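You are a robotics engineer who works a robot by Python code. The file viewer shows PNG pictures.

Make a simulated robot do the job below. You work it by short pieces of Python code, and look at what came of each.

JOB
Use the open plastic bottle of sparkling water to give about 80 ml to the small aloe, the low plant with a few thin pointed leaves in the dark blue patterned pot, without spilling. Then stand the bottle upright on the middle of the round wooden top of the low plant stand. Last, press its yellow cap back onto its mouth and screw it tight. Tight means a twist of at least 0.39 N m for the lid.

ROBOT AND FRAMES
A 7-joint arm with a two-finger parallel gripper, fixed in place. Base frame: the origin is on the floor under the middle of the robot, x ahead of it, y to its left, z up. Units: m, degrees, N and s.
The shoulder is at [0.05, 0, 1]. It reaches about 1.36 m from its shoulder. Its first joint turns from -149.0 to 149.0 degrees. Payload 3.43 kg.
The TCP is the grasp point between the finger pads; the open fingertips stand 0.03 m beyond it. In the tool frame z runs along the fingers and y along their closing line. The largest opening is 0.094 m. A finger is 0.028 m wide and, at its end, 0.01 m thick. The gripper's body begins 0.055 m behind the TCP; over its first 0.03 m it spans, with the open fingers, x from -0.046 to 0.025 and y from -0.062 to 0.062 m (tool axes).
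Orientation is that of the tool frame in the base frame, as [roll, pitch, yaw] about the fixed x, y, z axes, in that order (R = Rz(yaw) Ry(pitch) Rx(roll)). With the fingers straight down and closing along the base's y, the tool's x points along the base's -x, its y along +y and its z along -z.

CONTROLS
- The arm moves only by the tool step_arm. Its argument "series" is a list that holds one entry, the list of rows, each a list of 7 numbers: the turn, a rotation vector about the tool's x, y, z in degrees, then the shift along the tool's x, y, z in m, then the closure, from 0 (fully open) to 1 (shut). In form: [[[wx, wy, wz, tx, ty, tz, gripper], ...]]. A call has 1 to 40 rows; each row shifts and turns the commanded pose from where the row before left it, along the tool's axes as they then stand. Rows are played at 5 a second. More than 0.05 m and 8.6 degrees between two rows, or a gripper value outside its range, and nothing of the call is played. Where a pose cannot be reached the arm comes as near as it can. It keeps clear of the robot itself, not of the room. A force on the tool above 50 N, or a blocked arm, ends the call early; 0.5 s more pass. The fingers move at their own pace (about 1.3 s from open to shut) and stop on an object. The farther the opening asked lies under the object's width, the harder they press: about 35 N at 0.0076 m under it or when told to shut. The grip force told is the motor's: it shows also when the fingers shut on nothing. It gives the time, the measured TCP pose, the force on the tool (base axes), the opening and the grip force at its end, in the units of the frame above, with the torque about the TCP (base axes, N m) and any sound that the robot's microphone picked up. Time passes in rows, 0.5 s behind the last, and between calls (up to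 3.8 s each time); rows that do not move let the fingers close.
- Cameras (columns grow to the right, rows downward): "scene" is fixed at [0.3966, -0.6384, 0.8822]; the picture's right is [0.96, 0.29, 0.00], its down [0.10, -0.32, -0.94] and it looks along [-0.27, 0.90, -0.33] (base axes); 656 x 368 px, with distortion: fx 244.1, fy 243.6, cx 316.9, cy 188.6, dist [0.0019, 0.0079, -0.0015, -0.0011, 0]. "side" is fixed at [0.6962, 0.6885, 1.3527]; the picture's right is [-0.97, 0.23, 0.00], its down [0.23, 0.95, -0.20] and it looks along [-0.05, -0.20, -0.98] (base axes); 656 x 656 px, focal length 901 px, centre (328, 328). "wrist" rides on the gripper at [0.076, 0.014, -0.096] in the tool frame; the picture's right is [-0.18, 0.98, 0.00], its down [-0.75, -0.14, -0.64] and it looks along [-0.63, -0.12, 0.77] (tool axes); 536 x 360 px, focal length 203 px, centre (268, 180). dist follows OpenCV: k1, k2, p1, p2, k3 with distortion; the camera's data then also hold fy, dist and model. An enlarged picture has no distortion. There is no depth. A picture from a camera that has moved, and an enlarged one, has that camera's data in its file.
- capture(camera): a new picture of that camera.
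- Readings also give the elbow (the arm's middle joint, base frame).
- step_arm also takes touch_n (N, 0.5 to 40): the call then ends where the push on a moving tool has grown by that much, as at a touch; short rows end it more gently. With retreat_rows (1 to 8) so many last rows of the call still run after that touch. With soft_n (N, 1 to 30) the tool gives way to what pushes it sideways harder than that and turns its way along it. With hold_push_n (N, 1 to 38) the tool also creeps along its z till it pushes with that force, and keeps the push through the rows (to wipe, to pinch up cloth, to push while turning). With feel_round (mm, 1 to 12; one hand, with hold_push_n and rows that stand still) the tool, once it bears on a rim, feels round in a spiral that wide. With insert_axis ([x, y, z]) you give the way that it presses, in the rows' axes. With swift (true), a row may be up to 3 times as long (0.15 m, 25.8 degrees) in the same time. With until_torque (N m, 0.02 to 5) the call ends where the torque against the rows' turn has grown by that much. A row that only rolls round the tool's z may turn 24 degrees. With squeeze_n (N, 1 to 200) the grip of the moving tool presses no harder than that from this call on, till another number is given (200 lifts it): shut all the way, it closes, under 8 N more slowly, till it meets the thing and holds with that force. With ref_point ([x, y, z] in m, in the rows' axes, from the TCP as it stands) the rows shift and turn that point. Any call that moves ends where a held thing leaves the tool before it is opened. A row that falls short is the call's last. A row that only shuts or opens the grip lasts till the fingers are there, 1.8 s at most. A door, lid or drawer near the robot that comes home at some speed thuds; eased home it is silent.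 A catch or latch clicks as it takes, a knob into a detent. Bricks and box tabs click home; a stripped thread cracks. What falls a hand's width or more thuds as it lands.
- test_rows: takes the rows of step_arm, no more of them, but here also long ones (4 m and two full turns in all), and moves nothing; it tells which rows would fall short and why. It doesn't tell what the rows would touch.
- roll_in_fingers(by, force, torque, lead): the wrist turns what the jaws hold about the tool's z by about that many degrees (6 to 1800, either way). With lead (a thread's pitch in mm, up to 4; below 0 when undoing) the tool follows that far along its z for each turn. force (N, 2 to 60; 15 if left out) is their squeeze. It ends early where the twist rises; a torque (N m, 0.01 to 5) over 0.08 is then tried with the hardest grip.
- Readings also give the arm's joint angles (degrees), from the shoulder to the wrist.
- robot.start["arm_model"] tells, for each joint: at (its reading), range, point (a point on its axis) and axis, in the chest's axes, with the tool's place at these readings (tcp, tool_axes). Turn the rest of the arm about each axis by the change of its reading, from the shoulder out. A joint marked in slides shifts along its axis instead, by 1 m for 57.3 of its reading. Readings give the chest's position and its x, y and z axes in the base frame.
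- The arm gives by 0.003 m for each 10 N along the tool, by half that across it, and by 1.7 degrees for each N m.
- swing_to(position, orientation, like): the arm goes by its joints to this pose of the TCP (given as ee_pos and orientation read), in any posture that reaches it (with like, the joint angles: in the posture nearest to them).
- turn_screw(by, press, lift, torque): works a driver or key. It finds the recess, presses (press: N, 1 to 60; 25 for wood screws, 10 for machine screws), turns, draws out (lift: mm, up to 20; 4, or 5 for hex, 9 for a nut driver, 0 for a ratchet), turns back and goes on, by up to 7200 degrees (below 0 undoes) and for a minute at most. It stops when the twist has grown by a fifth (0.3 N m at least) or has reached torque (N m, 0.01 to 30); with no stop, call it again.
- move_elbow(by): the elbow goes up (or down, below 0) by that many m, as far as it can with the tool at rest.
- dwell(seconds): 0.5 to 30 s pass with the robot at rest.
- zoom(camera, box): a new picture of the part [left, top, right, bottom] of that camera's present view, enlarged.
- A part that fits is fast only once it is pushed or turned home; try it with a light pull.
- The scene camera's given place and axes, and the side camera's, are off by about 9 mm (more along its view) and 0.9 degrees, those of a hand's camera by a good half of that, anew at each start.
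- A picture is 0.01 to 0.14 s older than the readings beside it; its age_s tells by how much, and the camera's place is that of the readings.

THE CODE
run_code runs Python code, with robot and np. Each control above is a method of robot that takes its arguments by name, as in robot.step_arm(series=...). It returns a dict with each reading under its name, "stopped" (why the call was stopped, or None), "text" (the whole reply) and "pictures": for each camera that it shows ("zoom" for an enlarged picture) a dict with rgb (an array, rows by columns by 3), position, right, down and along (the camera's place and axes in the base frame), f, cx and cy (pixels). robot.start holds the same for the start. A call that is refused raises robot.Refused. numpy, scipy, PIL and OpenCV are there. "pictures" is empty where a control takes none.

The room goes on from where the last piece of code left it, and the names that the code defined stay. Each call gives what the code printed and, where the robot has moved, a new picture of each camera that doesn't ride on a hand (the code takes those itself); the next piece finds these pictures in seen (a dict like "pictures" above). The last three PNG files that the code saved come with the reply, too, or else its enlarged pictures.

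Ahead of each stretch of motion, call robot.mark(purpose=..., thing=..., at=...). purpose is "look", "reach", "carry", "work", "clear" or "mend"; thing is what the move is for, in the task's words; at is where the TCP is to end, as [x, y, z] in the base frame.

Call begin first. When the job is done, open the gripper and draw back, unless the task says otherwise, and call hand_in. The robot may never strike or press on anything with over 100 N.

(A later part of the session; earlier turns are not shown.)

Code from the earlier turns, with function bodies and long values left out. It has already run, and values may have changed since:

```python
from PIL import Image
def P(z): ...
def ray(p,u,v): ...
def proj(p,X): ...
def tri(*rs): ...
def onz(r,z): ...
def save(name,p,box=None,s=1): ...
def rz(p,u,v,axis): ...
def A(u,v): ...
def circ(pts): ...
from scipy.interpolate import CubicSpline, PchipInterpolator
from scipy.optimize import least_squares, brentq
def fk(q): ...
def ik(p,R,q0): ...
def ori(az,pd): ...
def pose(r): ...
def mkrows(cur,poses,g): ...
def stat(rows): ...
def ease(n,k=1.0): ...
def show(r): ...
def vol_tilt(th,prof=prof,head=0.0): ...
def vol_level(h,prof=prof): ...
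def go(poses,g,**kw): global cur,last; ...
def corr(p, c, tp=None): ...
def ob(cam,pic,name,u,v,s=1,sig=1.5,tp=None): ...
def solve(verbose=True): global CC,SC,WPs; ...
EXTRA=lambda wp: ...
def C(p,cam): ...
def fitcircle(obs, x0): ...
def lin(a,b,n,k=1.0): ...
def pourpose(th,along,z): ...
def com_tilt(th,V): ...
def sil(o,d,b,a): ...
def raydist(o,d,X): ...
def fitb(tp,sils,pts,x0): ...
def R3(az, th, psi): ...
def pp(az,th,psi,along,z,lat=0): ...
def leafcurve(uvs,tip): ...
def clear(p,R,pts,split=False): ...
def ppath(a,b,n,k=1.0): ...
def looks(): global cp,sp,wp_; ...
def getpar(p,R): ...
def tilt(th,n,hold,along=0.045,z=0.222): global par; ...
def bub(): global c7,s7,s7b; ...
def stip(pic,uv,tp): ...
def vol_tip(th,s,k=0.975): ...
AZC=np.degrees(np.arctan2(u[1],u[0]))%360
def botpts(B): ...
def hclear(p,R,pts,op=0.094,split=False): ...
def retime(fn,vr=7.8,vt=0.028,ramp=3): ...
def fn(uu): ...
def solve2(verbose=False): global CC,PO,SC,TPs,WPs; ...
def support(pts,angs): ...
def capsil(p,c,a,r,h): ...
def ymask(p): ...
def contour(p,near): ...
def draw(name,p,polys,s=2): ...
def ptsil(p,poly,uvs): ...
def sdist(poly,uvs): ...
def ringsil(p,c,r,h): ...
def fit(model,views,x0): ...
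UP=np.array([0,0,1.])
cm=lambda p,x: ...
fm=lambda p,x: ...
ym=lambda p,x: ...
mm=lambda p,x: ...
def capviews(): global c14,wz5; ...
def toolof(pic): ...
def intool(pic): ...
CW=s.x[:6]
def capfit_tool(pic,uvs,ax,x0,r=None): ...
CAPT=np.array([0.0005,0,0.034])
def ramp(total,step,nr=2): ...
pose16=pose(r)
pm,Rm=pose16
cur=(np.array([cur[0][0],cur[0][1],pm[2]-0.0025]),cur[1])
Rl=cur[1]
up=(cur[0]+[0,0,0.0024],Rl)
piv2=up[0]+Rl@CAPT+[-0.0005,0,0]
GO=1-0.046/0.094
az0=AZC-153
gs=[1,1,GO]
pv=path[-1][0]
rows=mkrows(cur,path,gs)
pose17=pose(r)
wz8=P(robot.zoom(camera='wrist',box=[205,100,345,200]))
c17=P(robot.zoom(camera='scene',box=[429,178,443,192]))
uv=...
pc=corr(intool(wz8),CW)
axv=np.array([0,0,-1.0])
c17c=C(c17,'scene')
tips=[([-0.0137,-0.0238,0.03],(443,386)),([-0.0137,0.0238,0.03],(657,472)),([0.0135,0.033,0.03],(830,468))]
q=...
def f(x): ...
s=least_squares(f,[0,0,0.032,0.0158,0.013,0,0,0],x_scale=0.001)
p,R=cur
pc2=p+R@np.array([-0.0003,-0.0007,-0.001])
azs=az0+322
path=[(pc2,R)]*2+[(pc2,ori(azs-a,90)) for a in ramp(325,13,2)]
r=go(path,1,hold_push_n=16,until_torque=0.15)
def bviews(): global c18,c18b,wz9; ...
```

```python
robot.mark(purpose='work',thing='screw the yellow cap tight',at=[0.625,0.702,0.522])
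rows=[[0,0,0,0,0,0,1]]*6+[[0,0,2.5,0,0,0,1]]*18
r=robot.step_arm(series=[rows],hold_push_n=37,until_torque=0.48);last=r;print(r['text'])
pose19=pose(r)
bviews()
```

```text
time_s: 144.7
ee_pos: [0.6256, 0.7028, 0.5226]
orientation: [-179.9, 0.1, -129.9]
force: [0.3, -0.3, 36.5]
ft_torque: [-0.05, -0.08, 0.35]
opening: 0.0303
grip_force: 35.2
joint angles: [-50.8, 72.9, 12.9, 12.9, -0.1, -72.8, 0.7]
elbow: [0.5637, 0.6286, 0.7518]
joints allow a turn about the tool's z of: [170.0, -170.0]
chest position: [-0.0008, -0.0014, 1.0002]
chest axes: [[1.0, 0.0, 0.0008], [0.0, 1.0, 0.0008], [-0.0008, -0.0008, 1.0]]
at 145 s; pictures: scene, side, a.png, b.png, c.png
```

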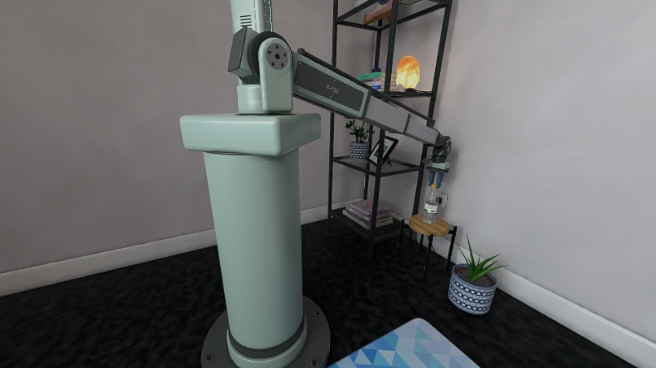

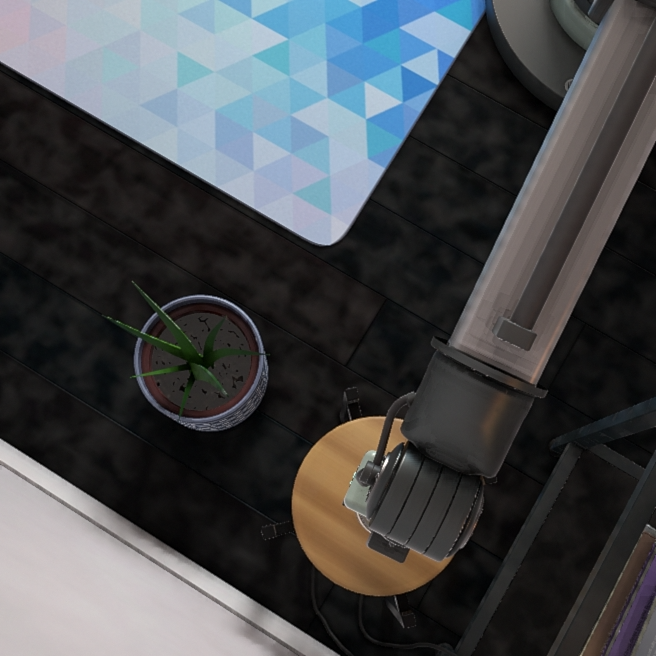

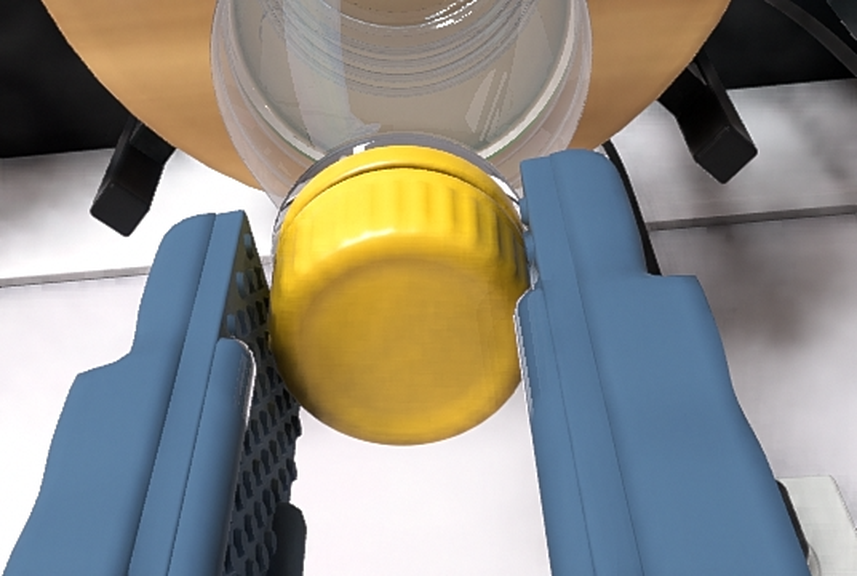

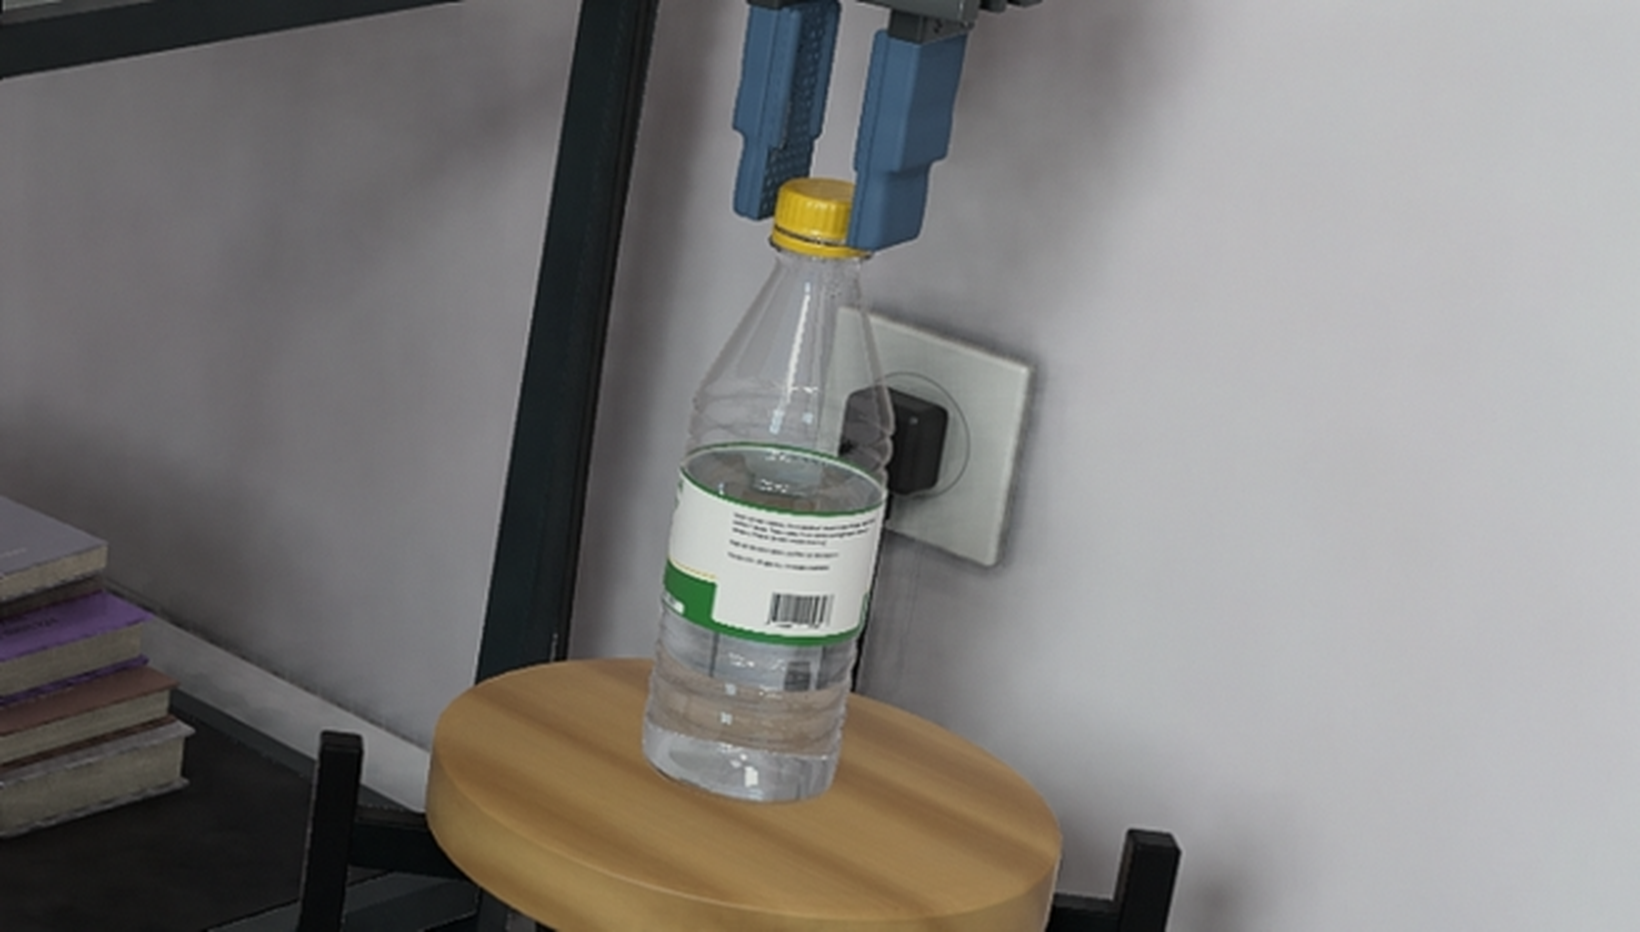

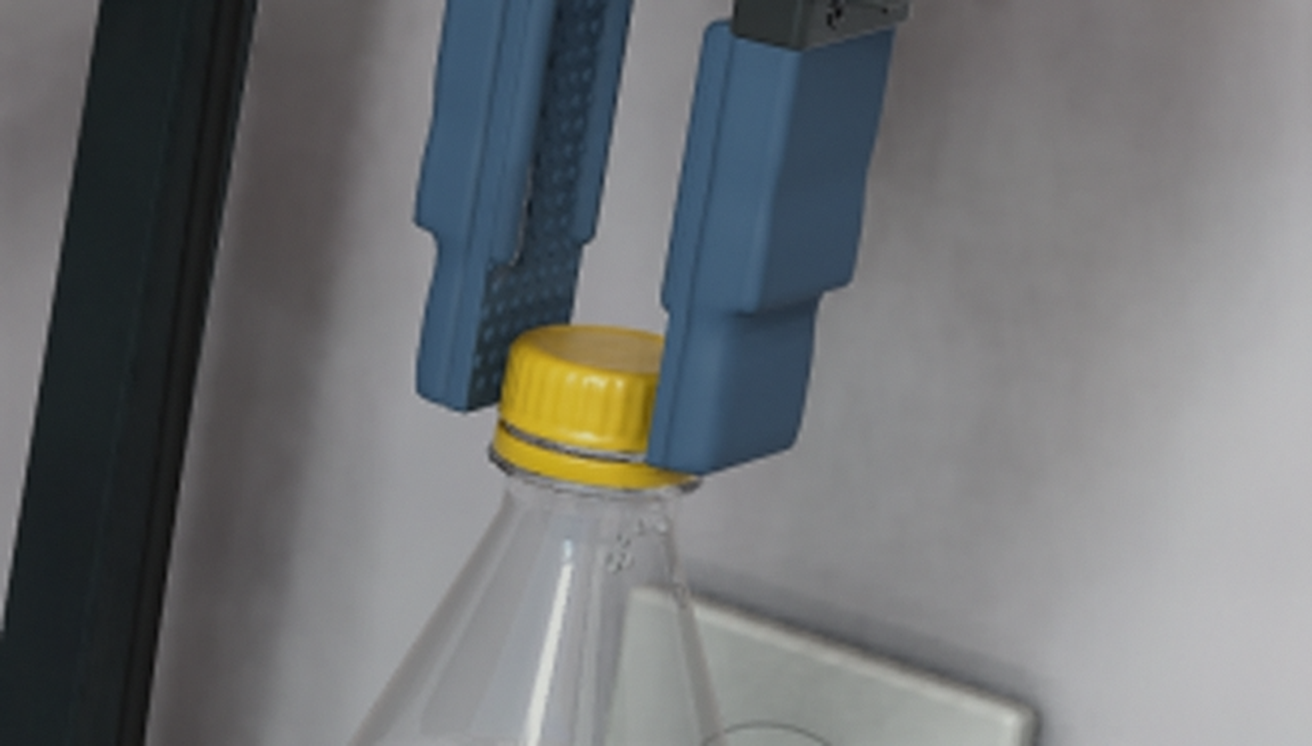

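```python
T=[]
for i in range(4):
    d=robot.dwell(seconds=0.5);T.append(d['ft_torque'][2]);print(d['time_s'],d['ft_torque'],d['mean force'],d['orientation'])
r=robot.step_arm(series=[[[0,0,0,0,0,0.0006,1]]*3+[[0,0,0,0,0,0,1]]*3]);last=r;show(r);print(r.get('mean force'))
```

```text
145.2 [-0.08, -0.04, 0.25] [0.12, -0.44, 35.84] [-180.0, 0.2, -130.3]
145.7 [-0.08, 0.1, 0.11] [-0.03, 0.1, 35.62] [179.9, 0.1, -130.4]
146.2 [-0.06, 0.03, 0.1] [0.23, 0.0, 36.18] [-180.0, 0.1, -130.5]
146.7 [-0.02, 0.0, 0.05] [0.35, -0.26, 35.9] [-180.0, 0.1, -130.5]
{'stopped': None, 'time_s': 148.0, 'ee_pos': [0.6254, 0.7024, 0.5224], 'orientation': [179.9, 0.2, -130.5], 'force': [0.9, -0.3, 40.2], 'ft_torque': [-0.05, 0.05, 0.07], 'opening': 0.0303, 'grip_force': 35.3, 'joint angles': [-50.7, 72.9, 12.9, 12.9, 0.1, -72.8, 1.2]}
[0.79, 0.8, 40.07]
at 148 s; pictures: scene, side
```

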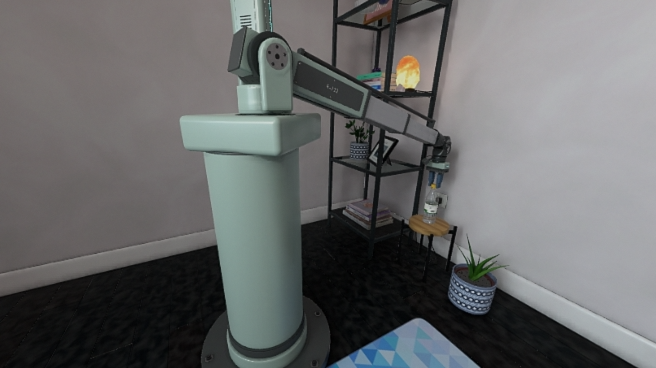

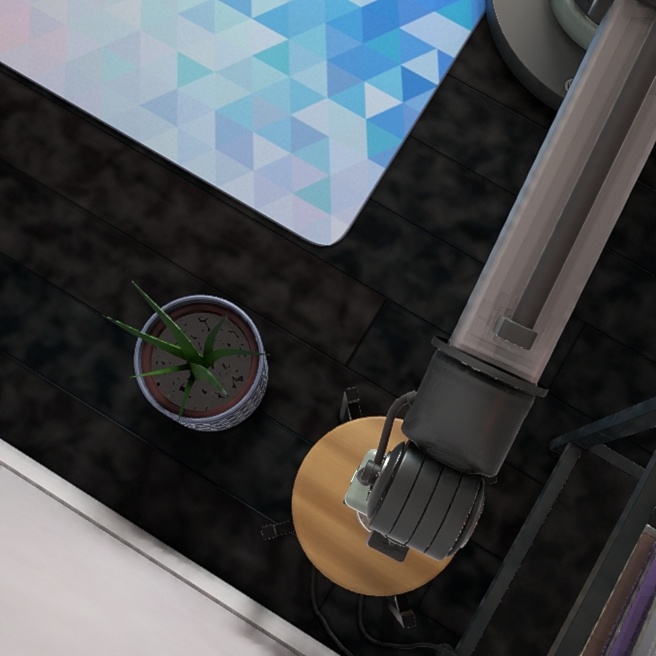

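```python
r=robot.step_arm(series=[[[-0,0,0,-0.00012,0,0.0008,1]]*3+[[0,0,0,0,0,0,1]]*3]);last=r;show(r);print(r.get('mean force'))
assert r['stopped'] is None and 43<r['mean force'][2]<47.5
c20=P(robot.zoom(camera='scene',box=[420,196,446,226]));save('d.png',c20,None,2)
r=robot.step_arm(series=[[[0,0,3,0,0,0,1]]*9],until_torque=0.44);last=r;print(r['text'])
c21=P(robot.zoom(camera='scene',box=[420,196,446,226]));save('e.png',c21,None,2)
c18b=P(robot.zoom(camera='scene',box=[429,178,443,192]));save('f.png',c18b,None,2)
```

```text
{'stopped': None, 'time_s': 149.3, 'ee_pos': [0.6259, 0.7025, 0.5222], 'orientation': [179.8, 0.1, -130.5], 'force': [0.0, 0.2, 44.9], 'ft_torque': [0.01, 0.08, 0.08], 'opening': 0.0303, 'grip_force': 35.9, 'joint angles': [-50.7, 72.9, 12.9, 12.9, 0.2, -72.8, 1.1]}
[-0.78, 0.47, 44.92]
time_s: 152.4
ee_pos: [0.6261, 0.7023, 0.5213]
orientation: [-179.9, 0.2, -157.0]
force: [-0.4, -1.8, 43.1]
ft_torque: [-0.03, -0.01, 0.4]
opening: 0.0303
grip_force: 34.9
joint angles: [-50.7, 72.8, 12.9, 12.9, -0.1, -72.9, 27.7]
elbow: [0.5678, 0.6281, 0.749]
joints allow a turn about the tool's z of: [140.0, -200.0]
chest position: [-0.0009, -0.0015, 1.0002]
chest axes: [[1.0, 0.0, 0.0009], [0.0, 1.0, 0.001], [-0.0009, -0.001, 1.0]]
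at 152 s; pictures: scene, side, d.png, e.png, f.png
```

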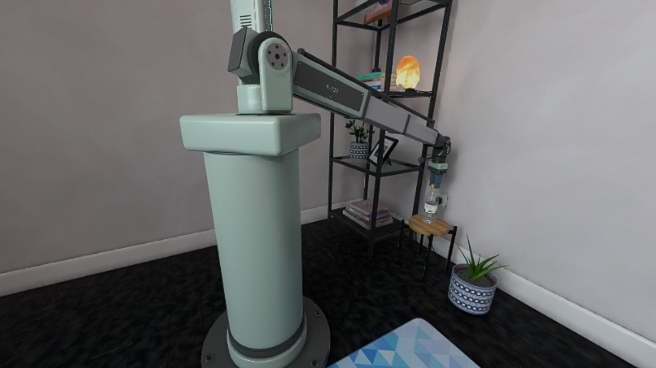

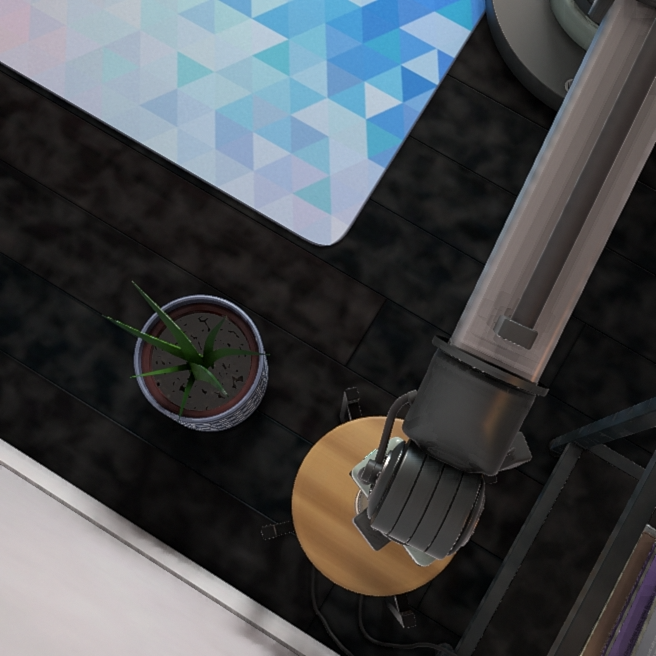

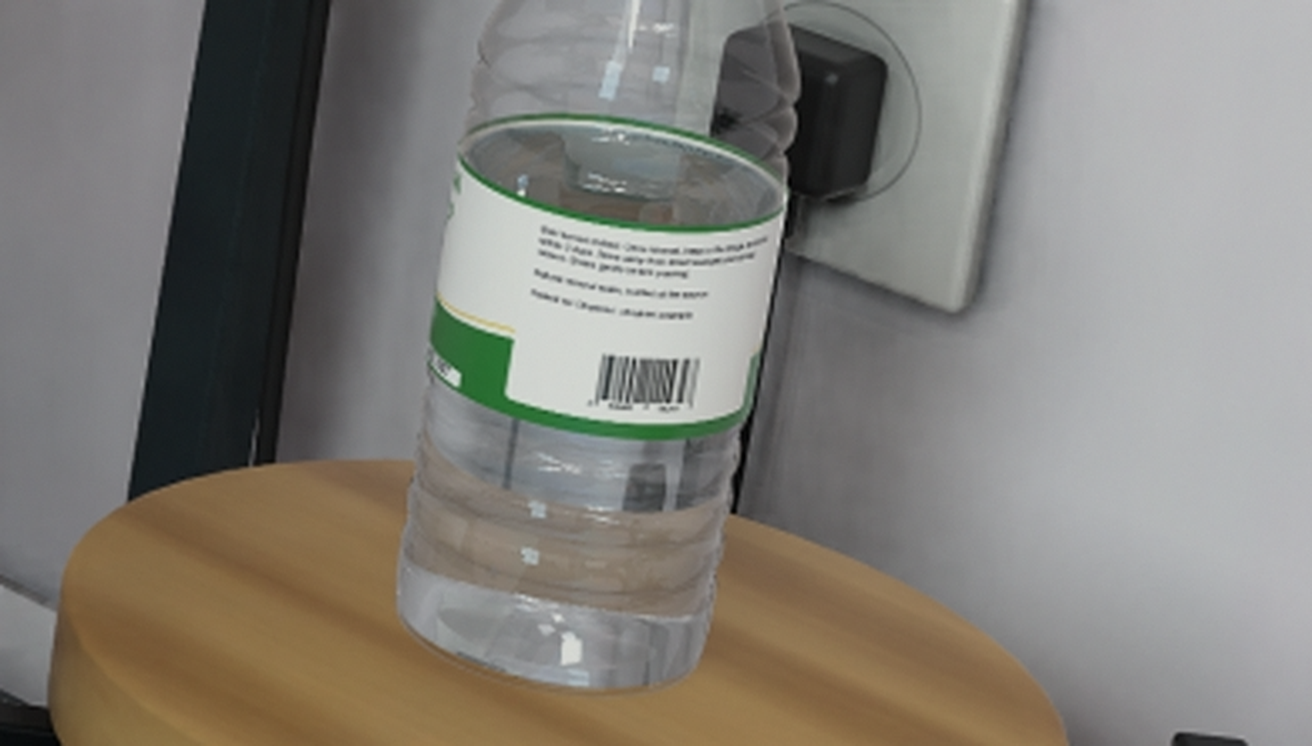

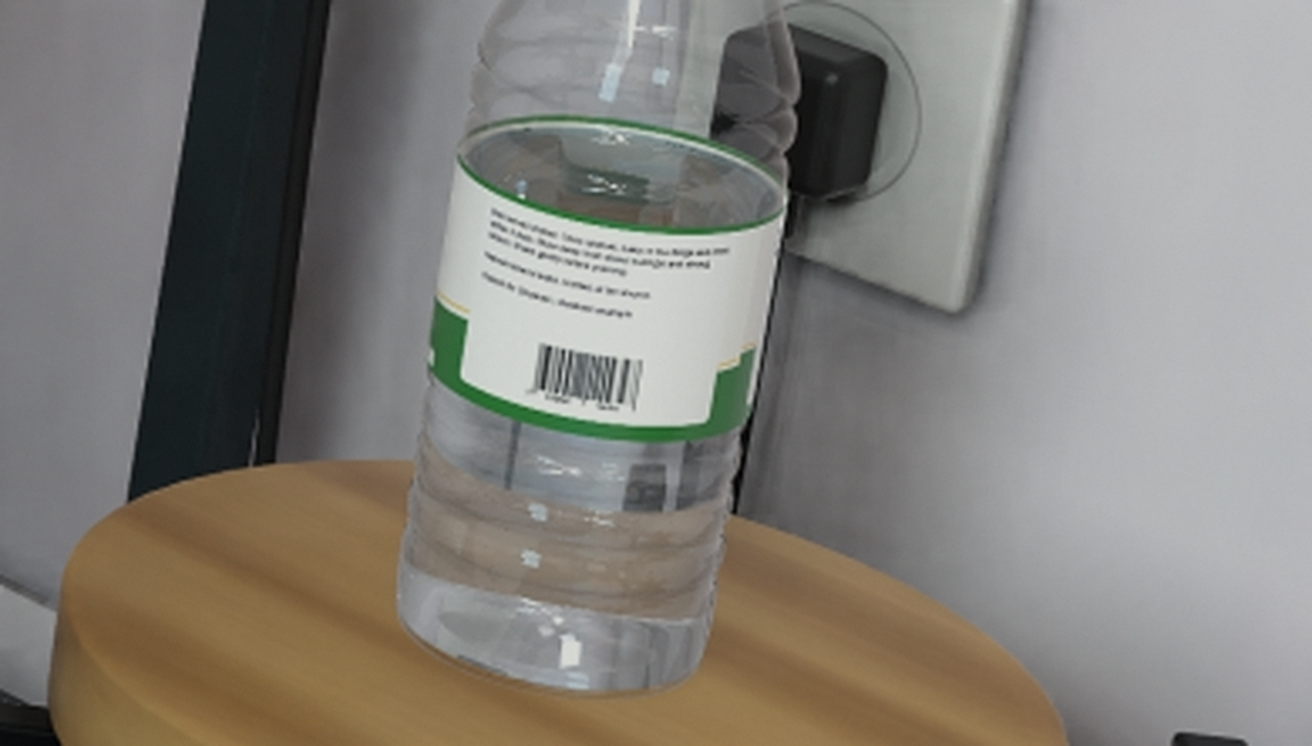

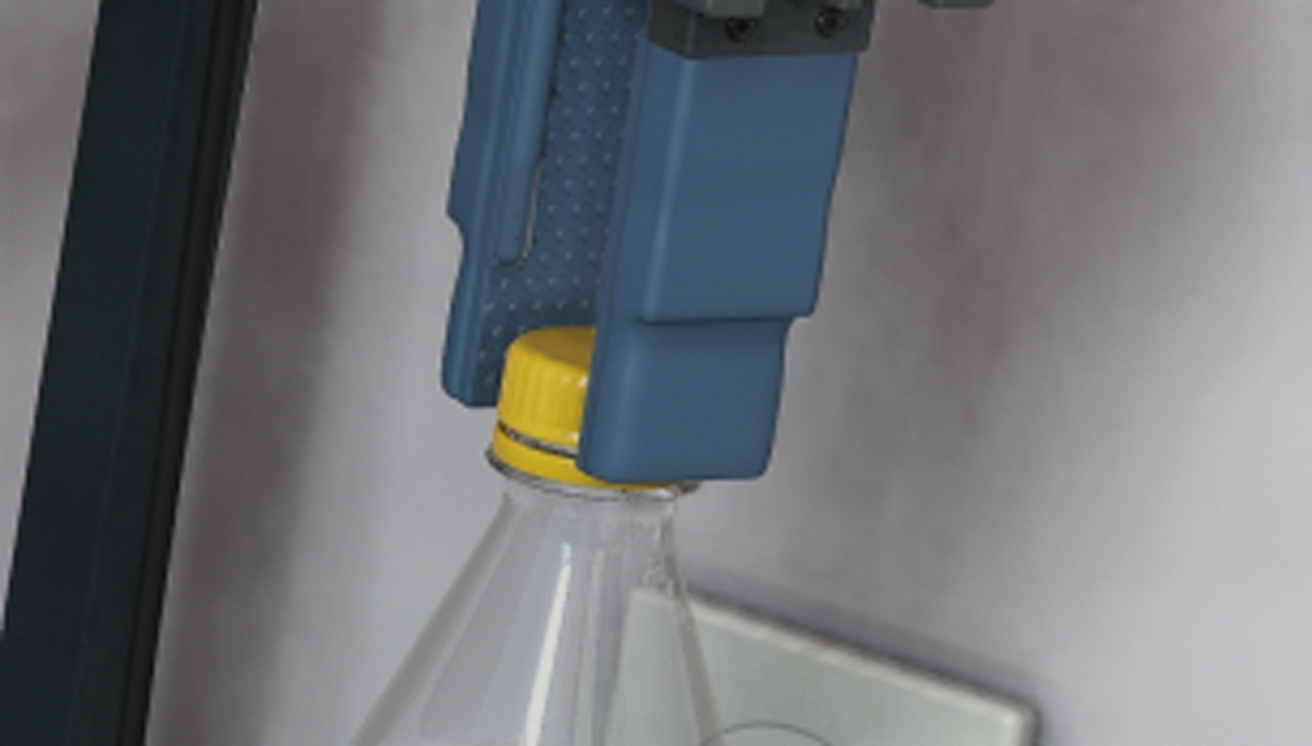

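```python
T=[]
for i in range(3):
    d=robot.dwell(seconds=0.5);print(d['time_s'],d['ft_torque'],d['mean force'])
d=robot.dwell(seconds=2);print(d['time_s'],d['ft_torque'],d['mean force'],d['orientation'])
wz10=P(robot.zoom(camera='wrist',box=[205,100,345,200]))
Image.fromarray(np.hstack([wz9['rgb'][40:310,120:420],wz10['rgb'][40:310,120:420]])).resize((1500,675),Image.LANCZOS).save('a.png')
```

```text
152.9 [-0.04, -0.04, 0.27] [-0.25, -0.97, 43.04]
153.4 [0.01, 0.03, 0.27] [-0.36, -1.12, 42.76]
153.9 [0.0, 0.04, 0.14] [-0.46, -0.76, 42.65]
155.9 [-0.06, 0.11, 0.0] [-0.49, -0.94, 42.36] [179.8, -0.1, -157.7]
at 156 s; pictures: scene, side, a.png
```

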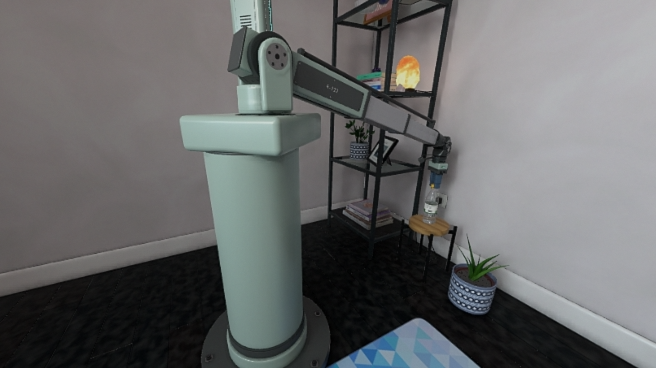

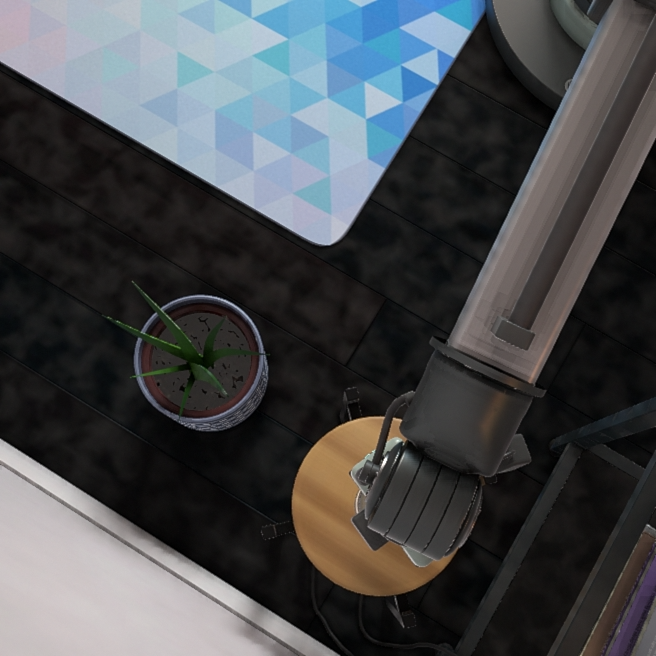

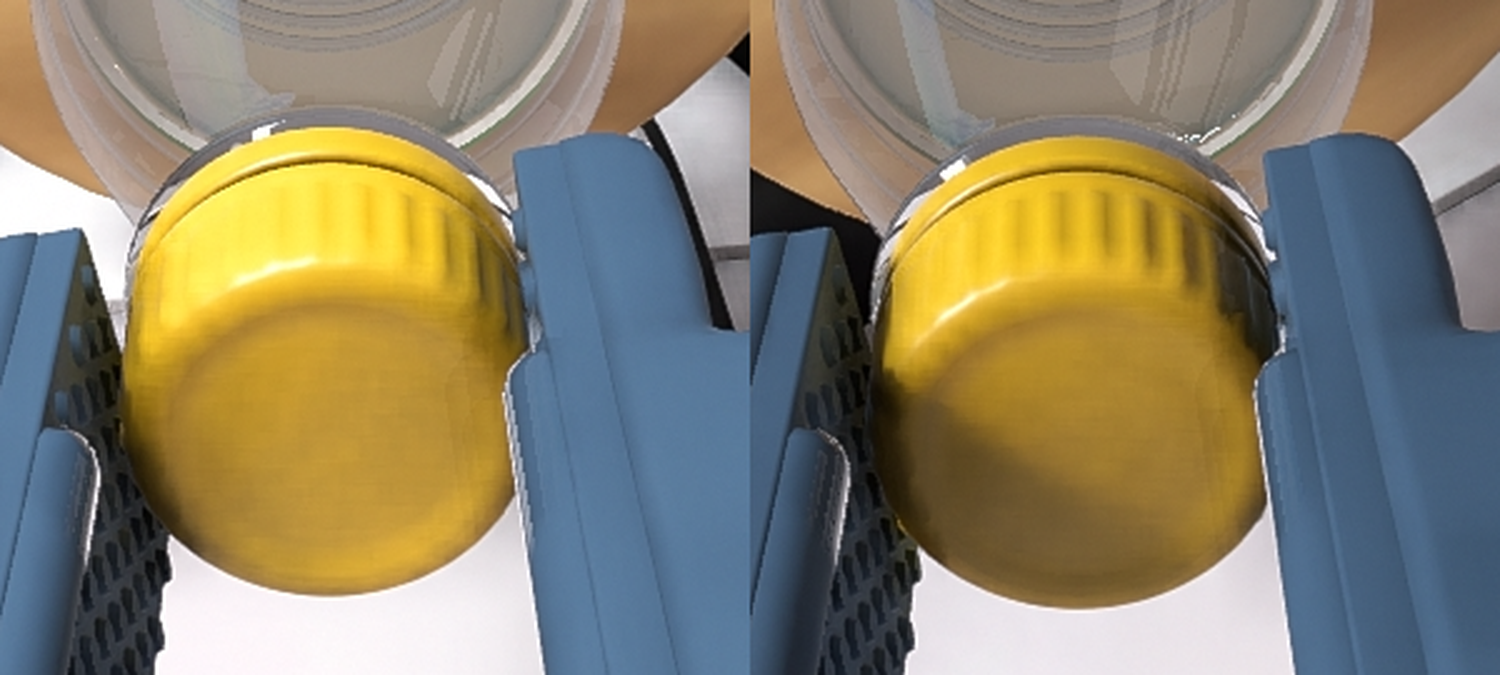

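```python
r=robot.step_arm(series=[[[0,0,0,0.00005,-0.00003,0.00078,1]]*3+[[0,0,0,0,0,0,1]]*2]);last=r;show(r);print(r.get('mean force'))
assert r['stopped'] is None and r['force'][2]<48.8
r=robot.step_arm(series=[[[0,0,3.5,0,0,0.00004,1]]*6],until_torque=0.42);last=r;print(r['text'])
c22=P(robot.zoom(camera='scene',box=[420,196,446,226]));save('e.png',c22,None,2)
wz11=P(robot.zoom(camera='wrist',box=[205,100,345,200]))
Image.fromarray(np.hstack([wz10['rgb'][40:310,120:420],wz11['rgb'][40:310,120:420]])).resize((1500,675),Image.LANCZOS).save('a.png')
```

```text
{'stopped': None, 'time_s': 156.9, 'ee_pos': [0.6259, 0.7028, 0.5211], 'orientation': [179.9, -0.1, -157.7], 'force': [-0.9, -1.9, 46.7], 'ft_torque': [-0.11, 0.08, 0.0], 'opening': 0.0303, 'grip_force': 35.2, 'joint angles': [-50.7, 72.8, 12.9, 12.9, 0.1, -73.0, 28.5]}
[-0.21, -2.62, 47.14]
time_s: 157.9
ee_pos: [0.6254, 0.7027, 0.52]
orientation: [179.8, 0.2, -161.7]
force: [-0.9, 0.8, 3.9]
ft_torque: [-0.05, 0.03, 0.03]
opening: 0.0304
grip_force: 35.2
joint angles: [-50.7, 72.8, 12.9, 12.9, -0.1, -72.6, 32.5]
elbow: [0.5635, 0.6275, 0.7505]
joints allow a turn about the tool's z of: [140.0, -200.0]
chest position: [0.0005, 0.0007, 1.0006]
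chest axes: [[1.0, 0.0, 0.0001], [0.0, 1.0, 0.0001], [-0.0001, -0.0001, 1.0]]
stopped in row 3: the torque grew by the amount asked; the commanded pose is now the measured one
at 158 s; pictures: scene, side, e.png, a.png
```

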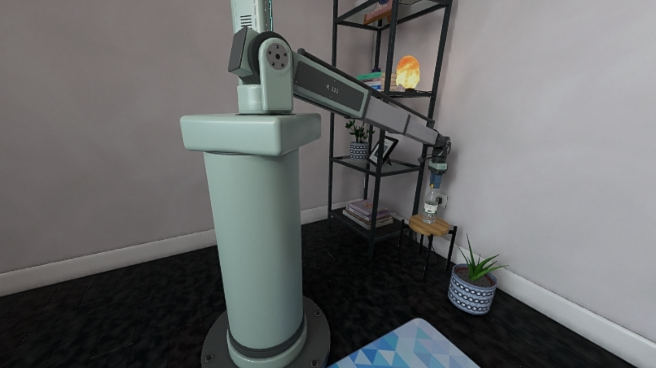

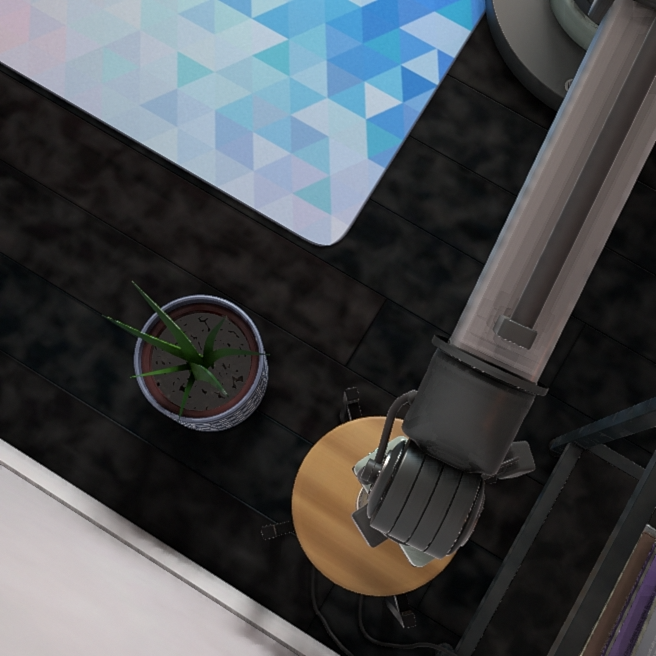

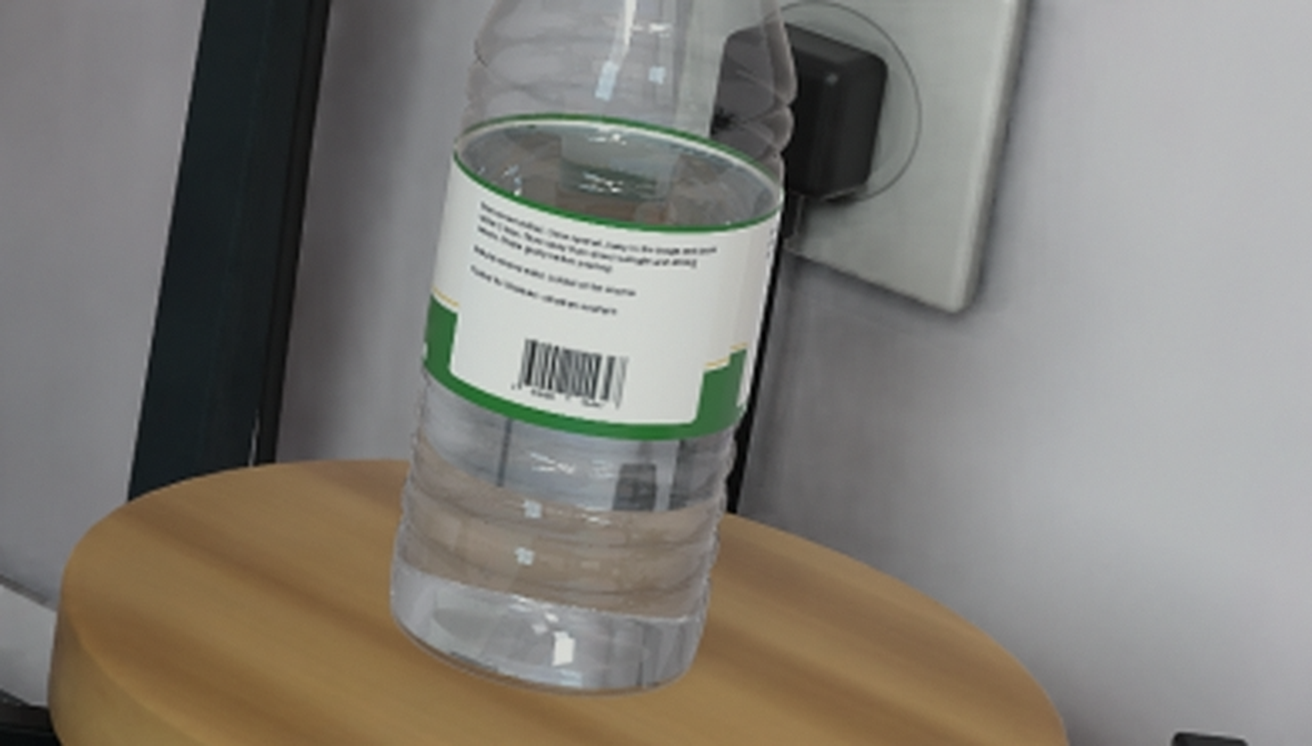

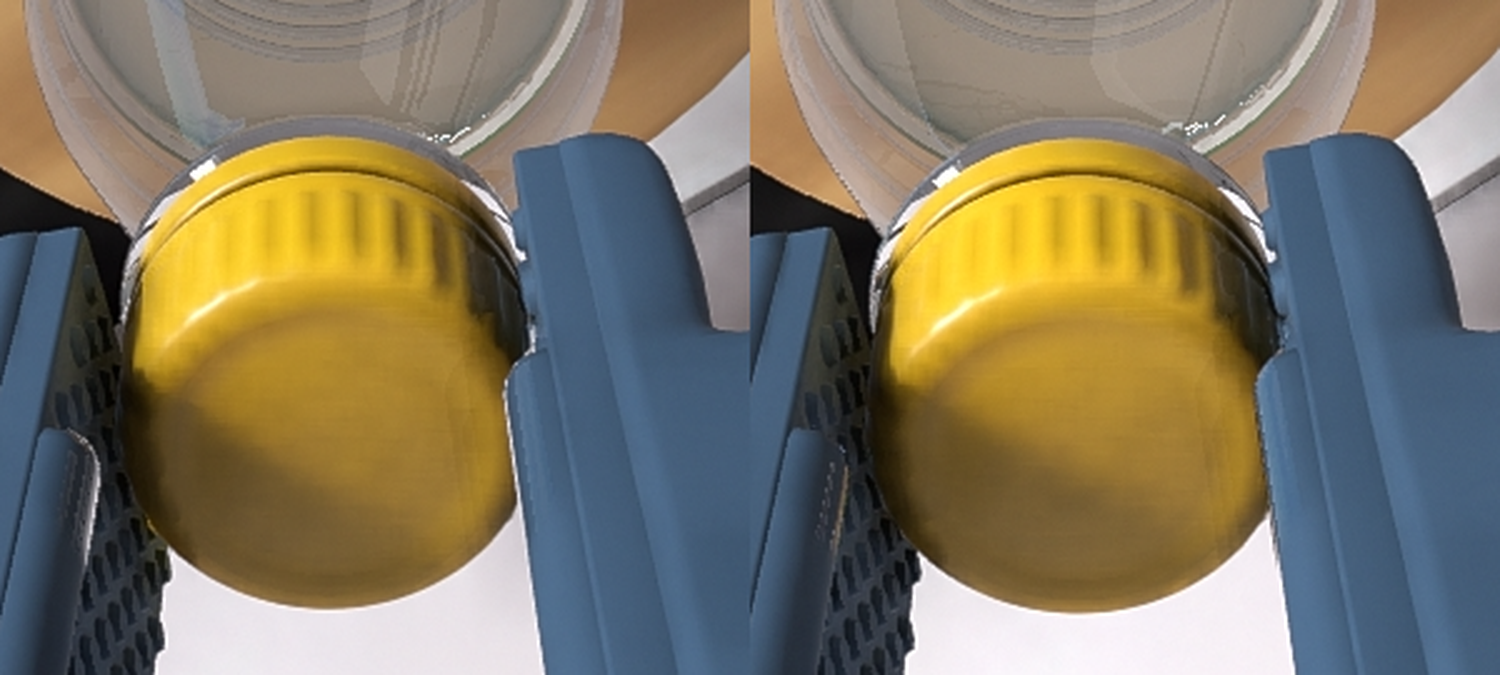

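```python
cur=pose(last);p,R=cur
Wc=np.array([p,p+[0,0,0.045],p+[-0.004,-0.04,0.095],p+[-0.02,-0.15,0.12]])
dd=np.r_[0,np.cumsum(np.linalg.norm(np.diff(Wc,axis=0),axis=1))];cs6=PchipInterpolator(dd/dd[-1],Wc)
path,us=retime(lambda x:(cs6(x),R),vt=0.028,ramp=3)
robot.mark(purpose='clear',thing='capped bottle',at=[float(v) for v in Wc[-1]])
r=go([cur]+path,[0.4]+[0]*len(path))
sf=P(robot.zoom(camera='side',box=[250,390,510,640]));save('a.png',sf,None,1.3)
cf=P(robot.zoom(camera='scene',box=[412,178,456,234]));save('b.png',cf,None,2.5)
cg=P(robot.zoom(camera='scene',box=[395,175,520,325]));save('c.png',cg,None,2.2)
```

```text
rows (13, np.float64(0.0), np.float64(0.025163331841147666))
{'stopped': None, 'time_s': 162.2, 'ee_pos': [0.6053, 0.5528, 0.6385], 'orientation': [179.8, 0.2, -161.7], 'force': [0.9, 0.2, -0.2], 'ft_torque': [0.01, -0.02, 0.03], 'opening': 0.0941, 'grip_force': 0.0, 'joint angles': [-44.8, 78.4, 8.6, 8.6, 0.0, -78.2, 26.6]}
err vs cmd [-0.0001  0.0001 -0.0015] [0. 0. 0.]
at 162 s; pictures: scene, side, a.png, b.png, c.png
```

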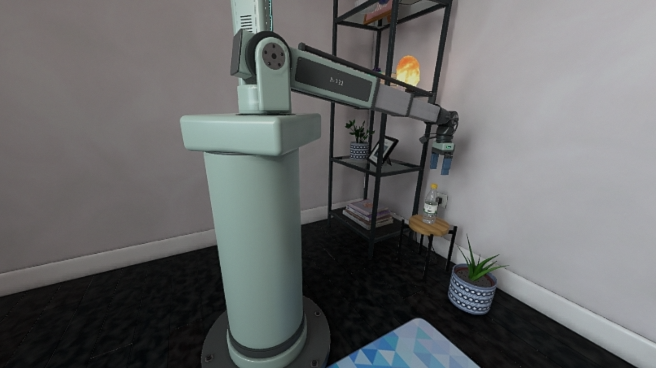

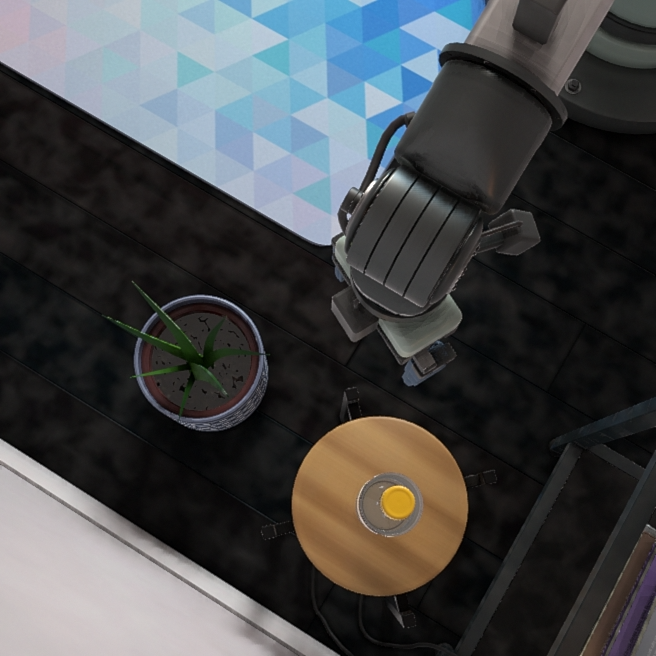

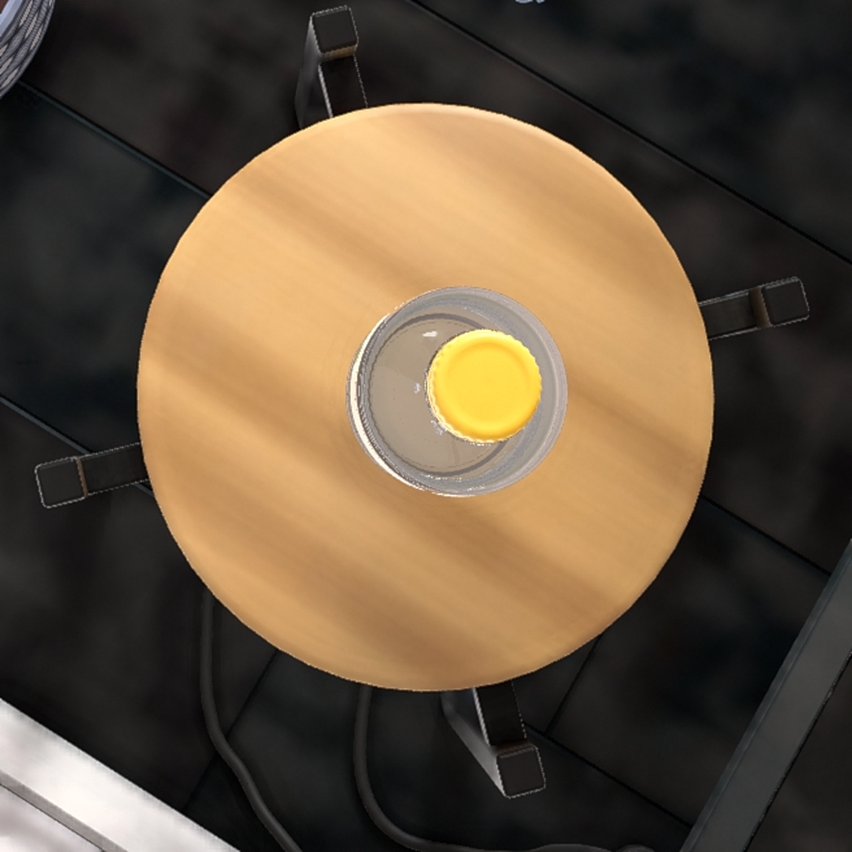

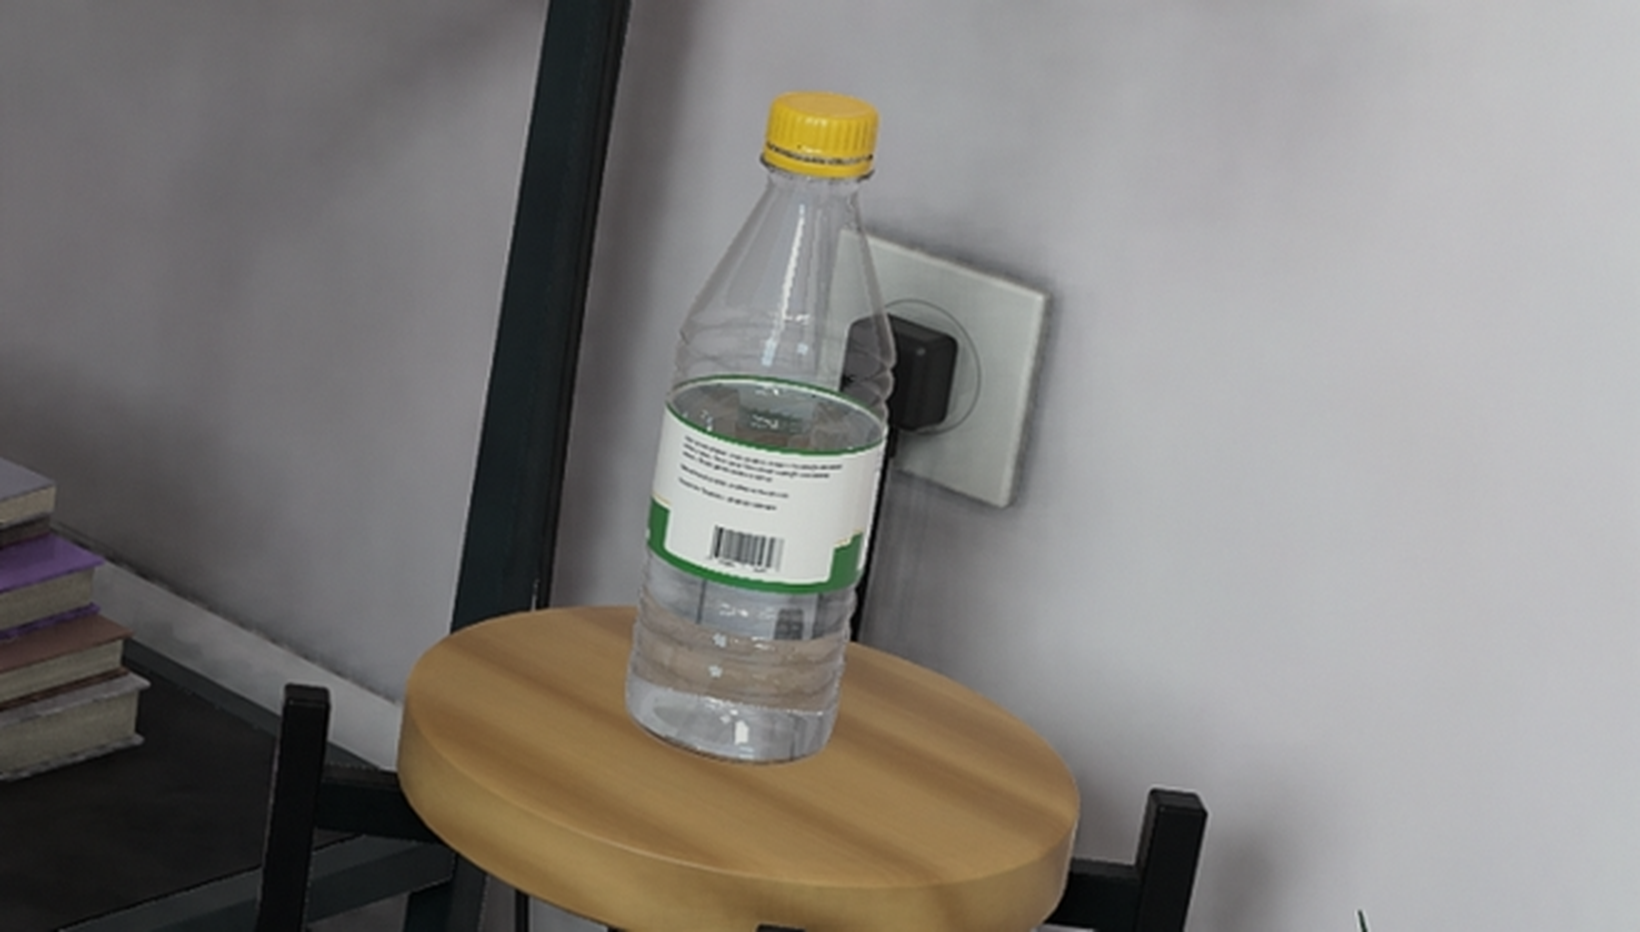

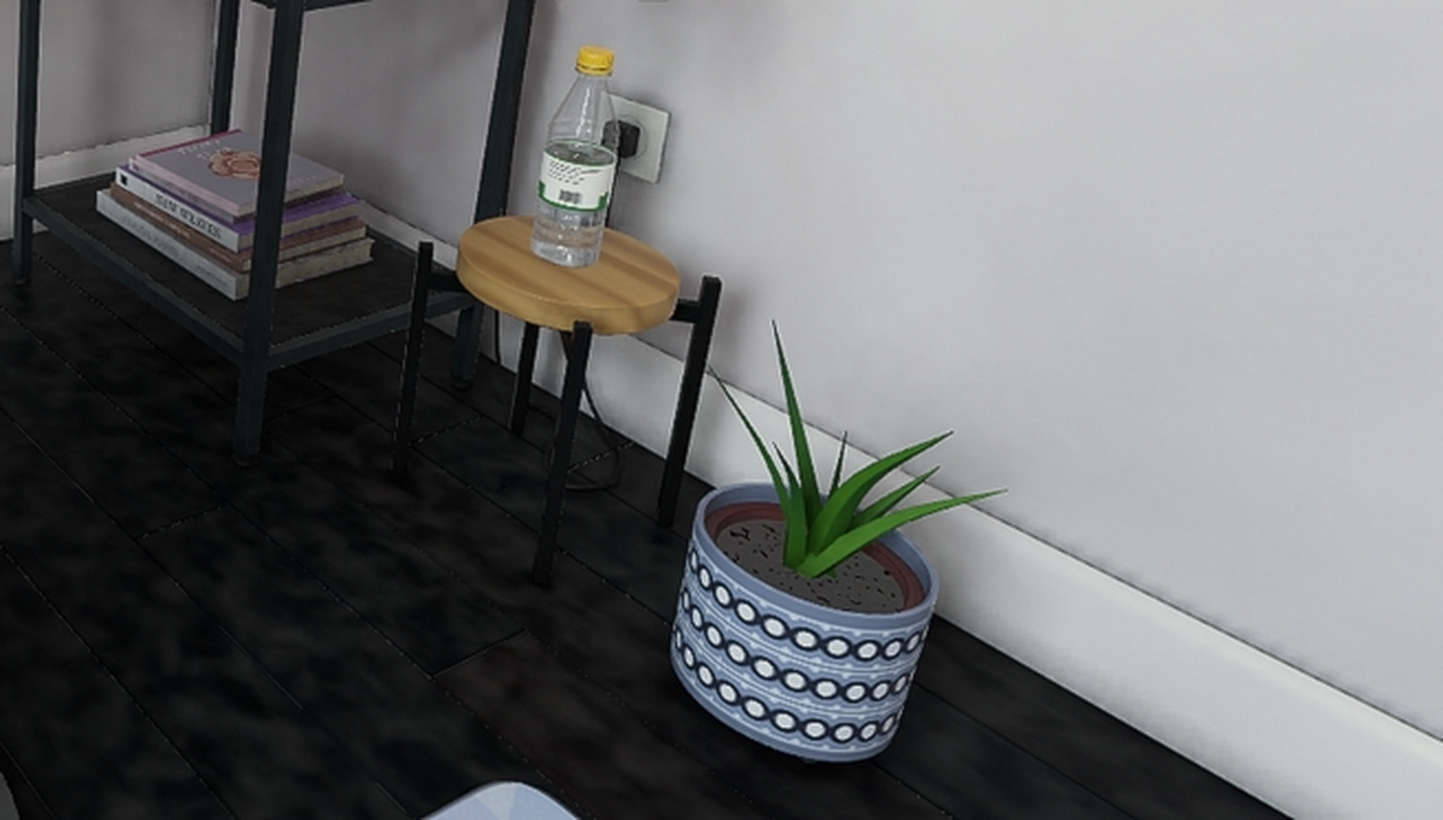

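```python
sfc=C(sf,'side')
cc_=onz(ray(sfc,485/1.3,386/1.3),0.503);st=circ([onz(ray(sfc,*np.array(q)/1.3),0.286)[:2] for q in [(137,397),(714,397),(426,103),(426,690)]])
print(cc_,st,np.linalg.norm(cc_[:2]-st[0]))
fl=P(robot.zoom(camera='side',box=[70,170,350,450]));save('a.png',fl,None,1.4)
```

```text
[0.6236 0.7008 0.503 ] (array([0.6251, 0.7005]), np.float64(0.10252140140170019)) 0.001519092498026418
at 162 s; pictures: a.png
```

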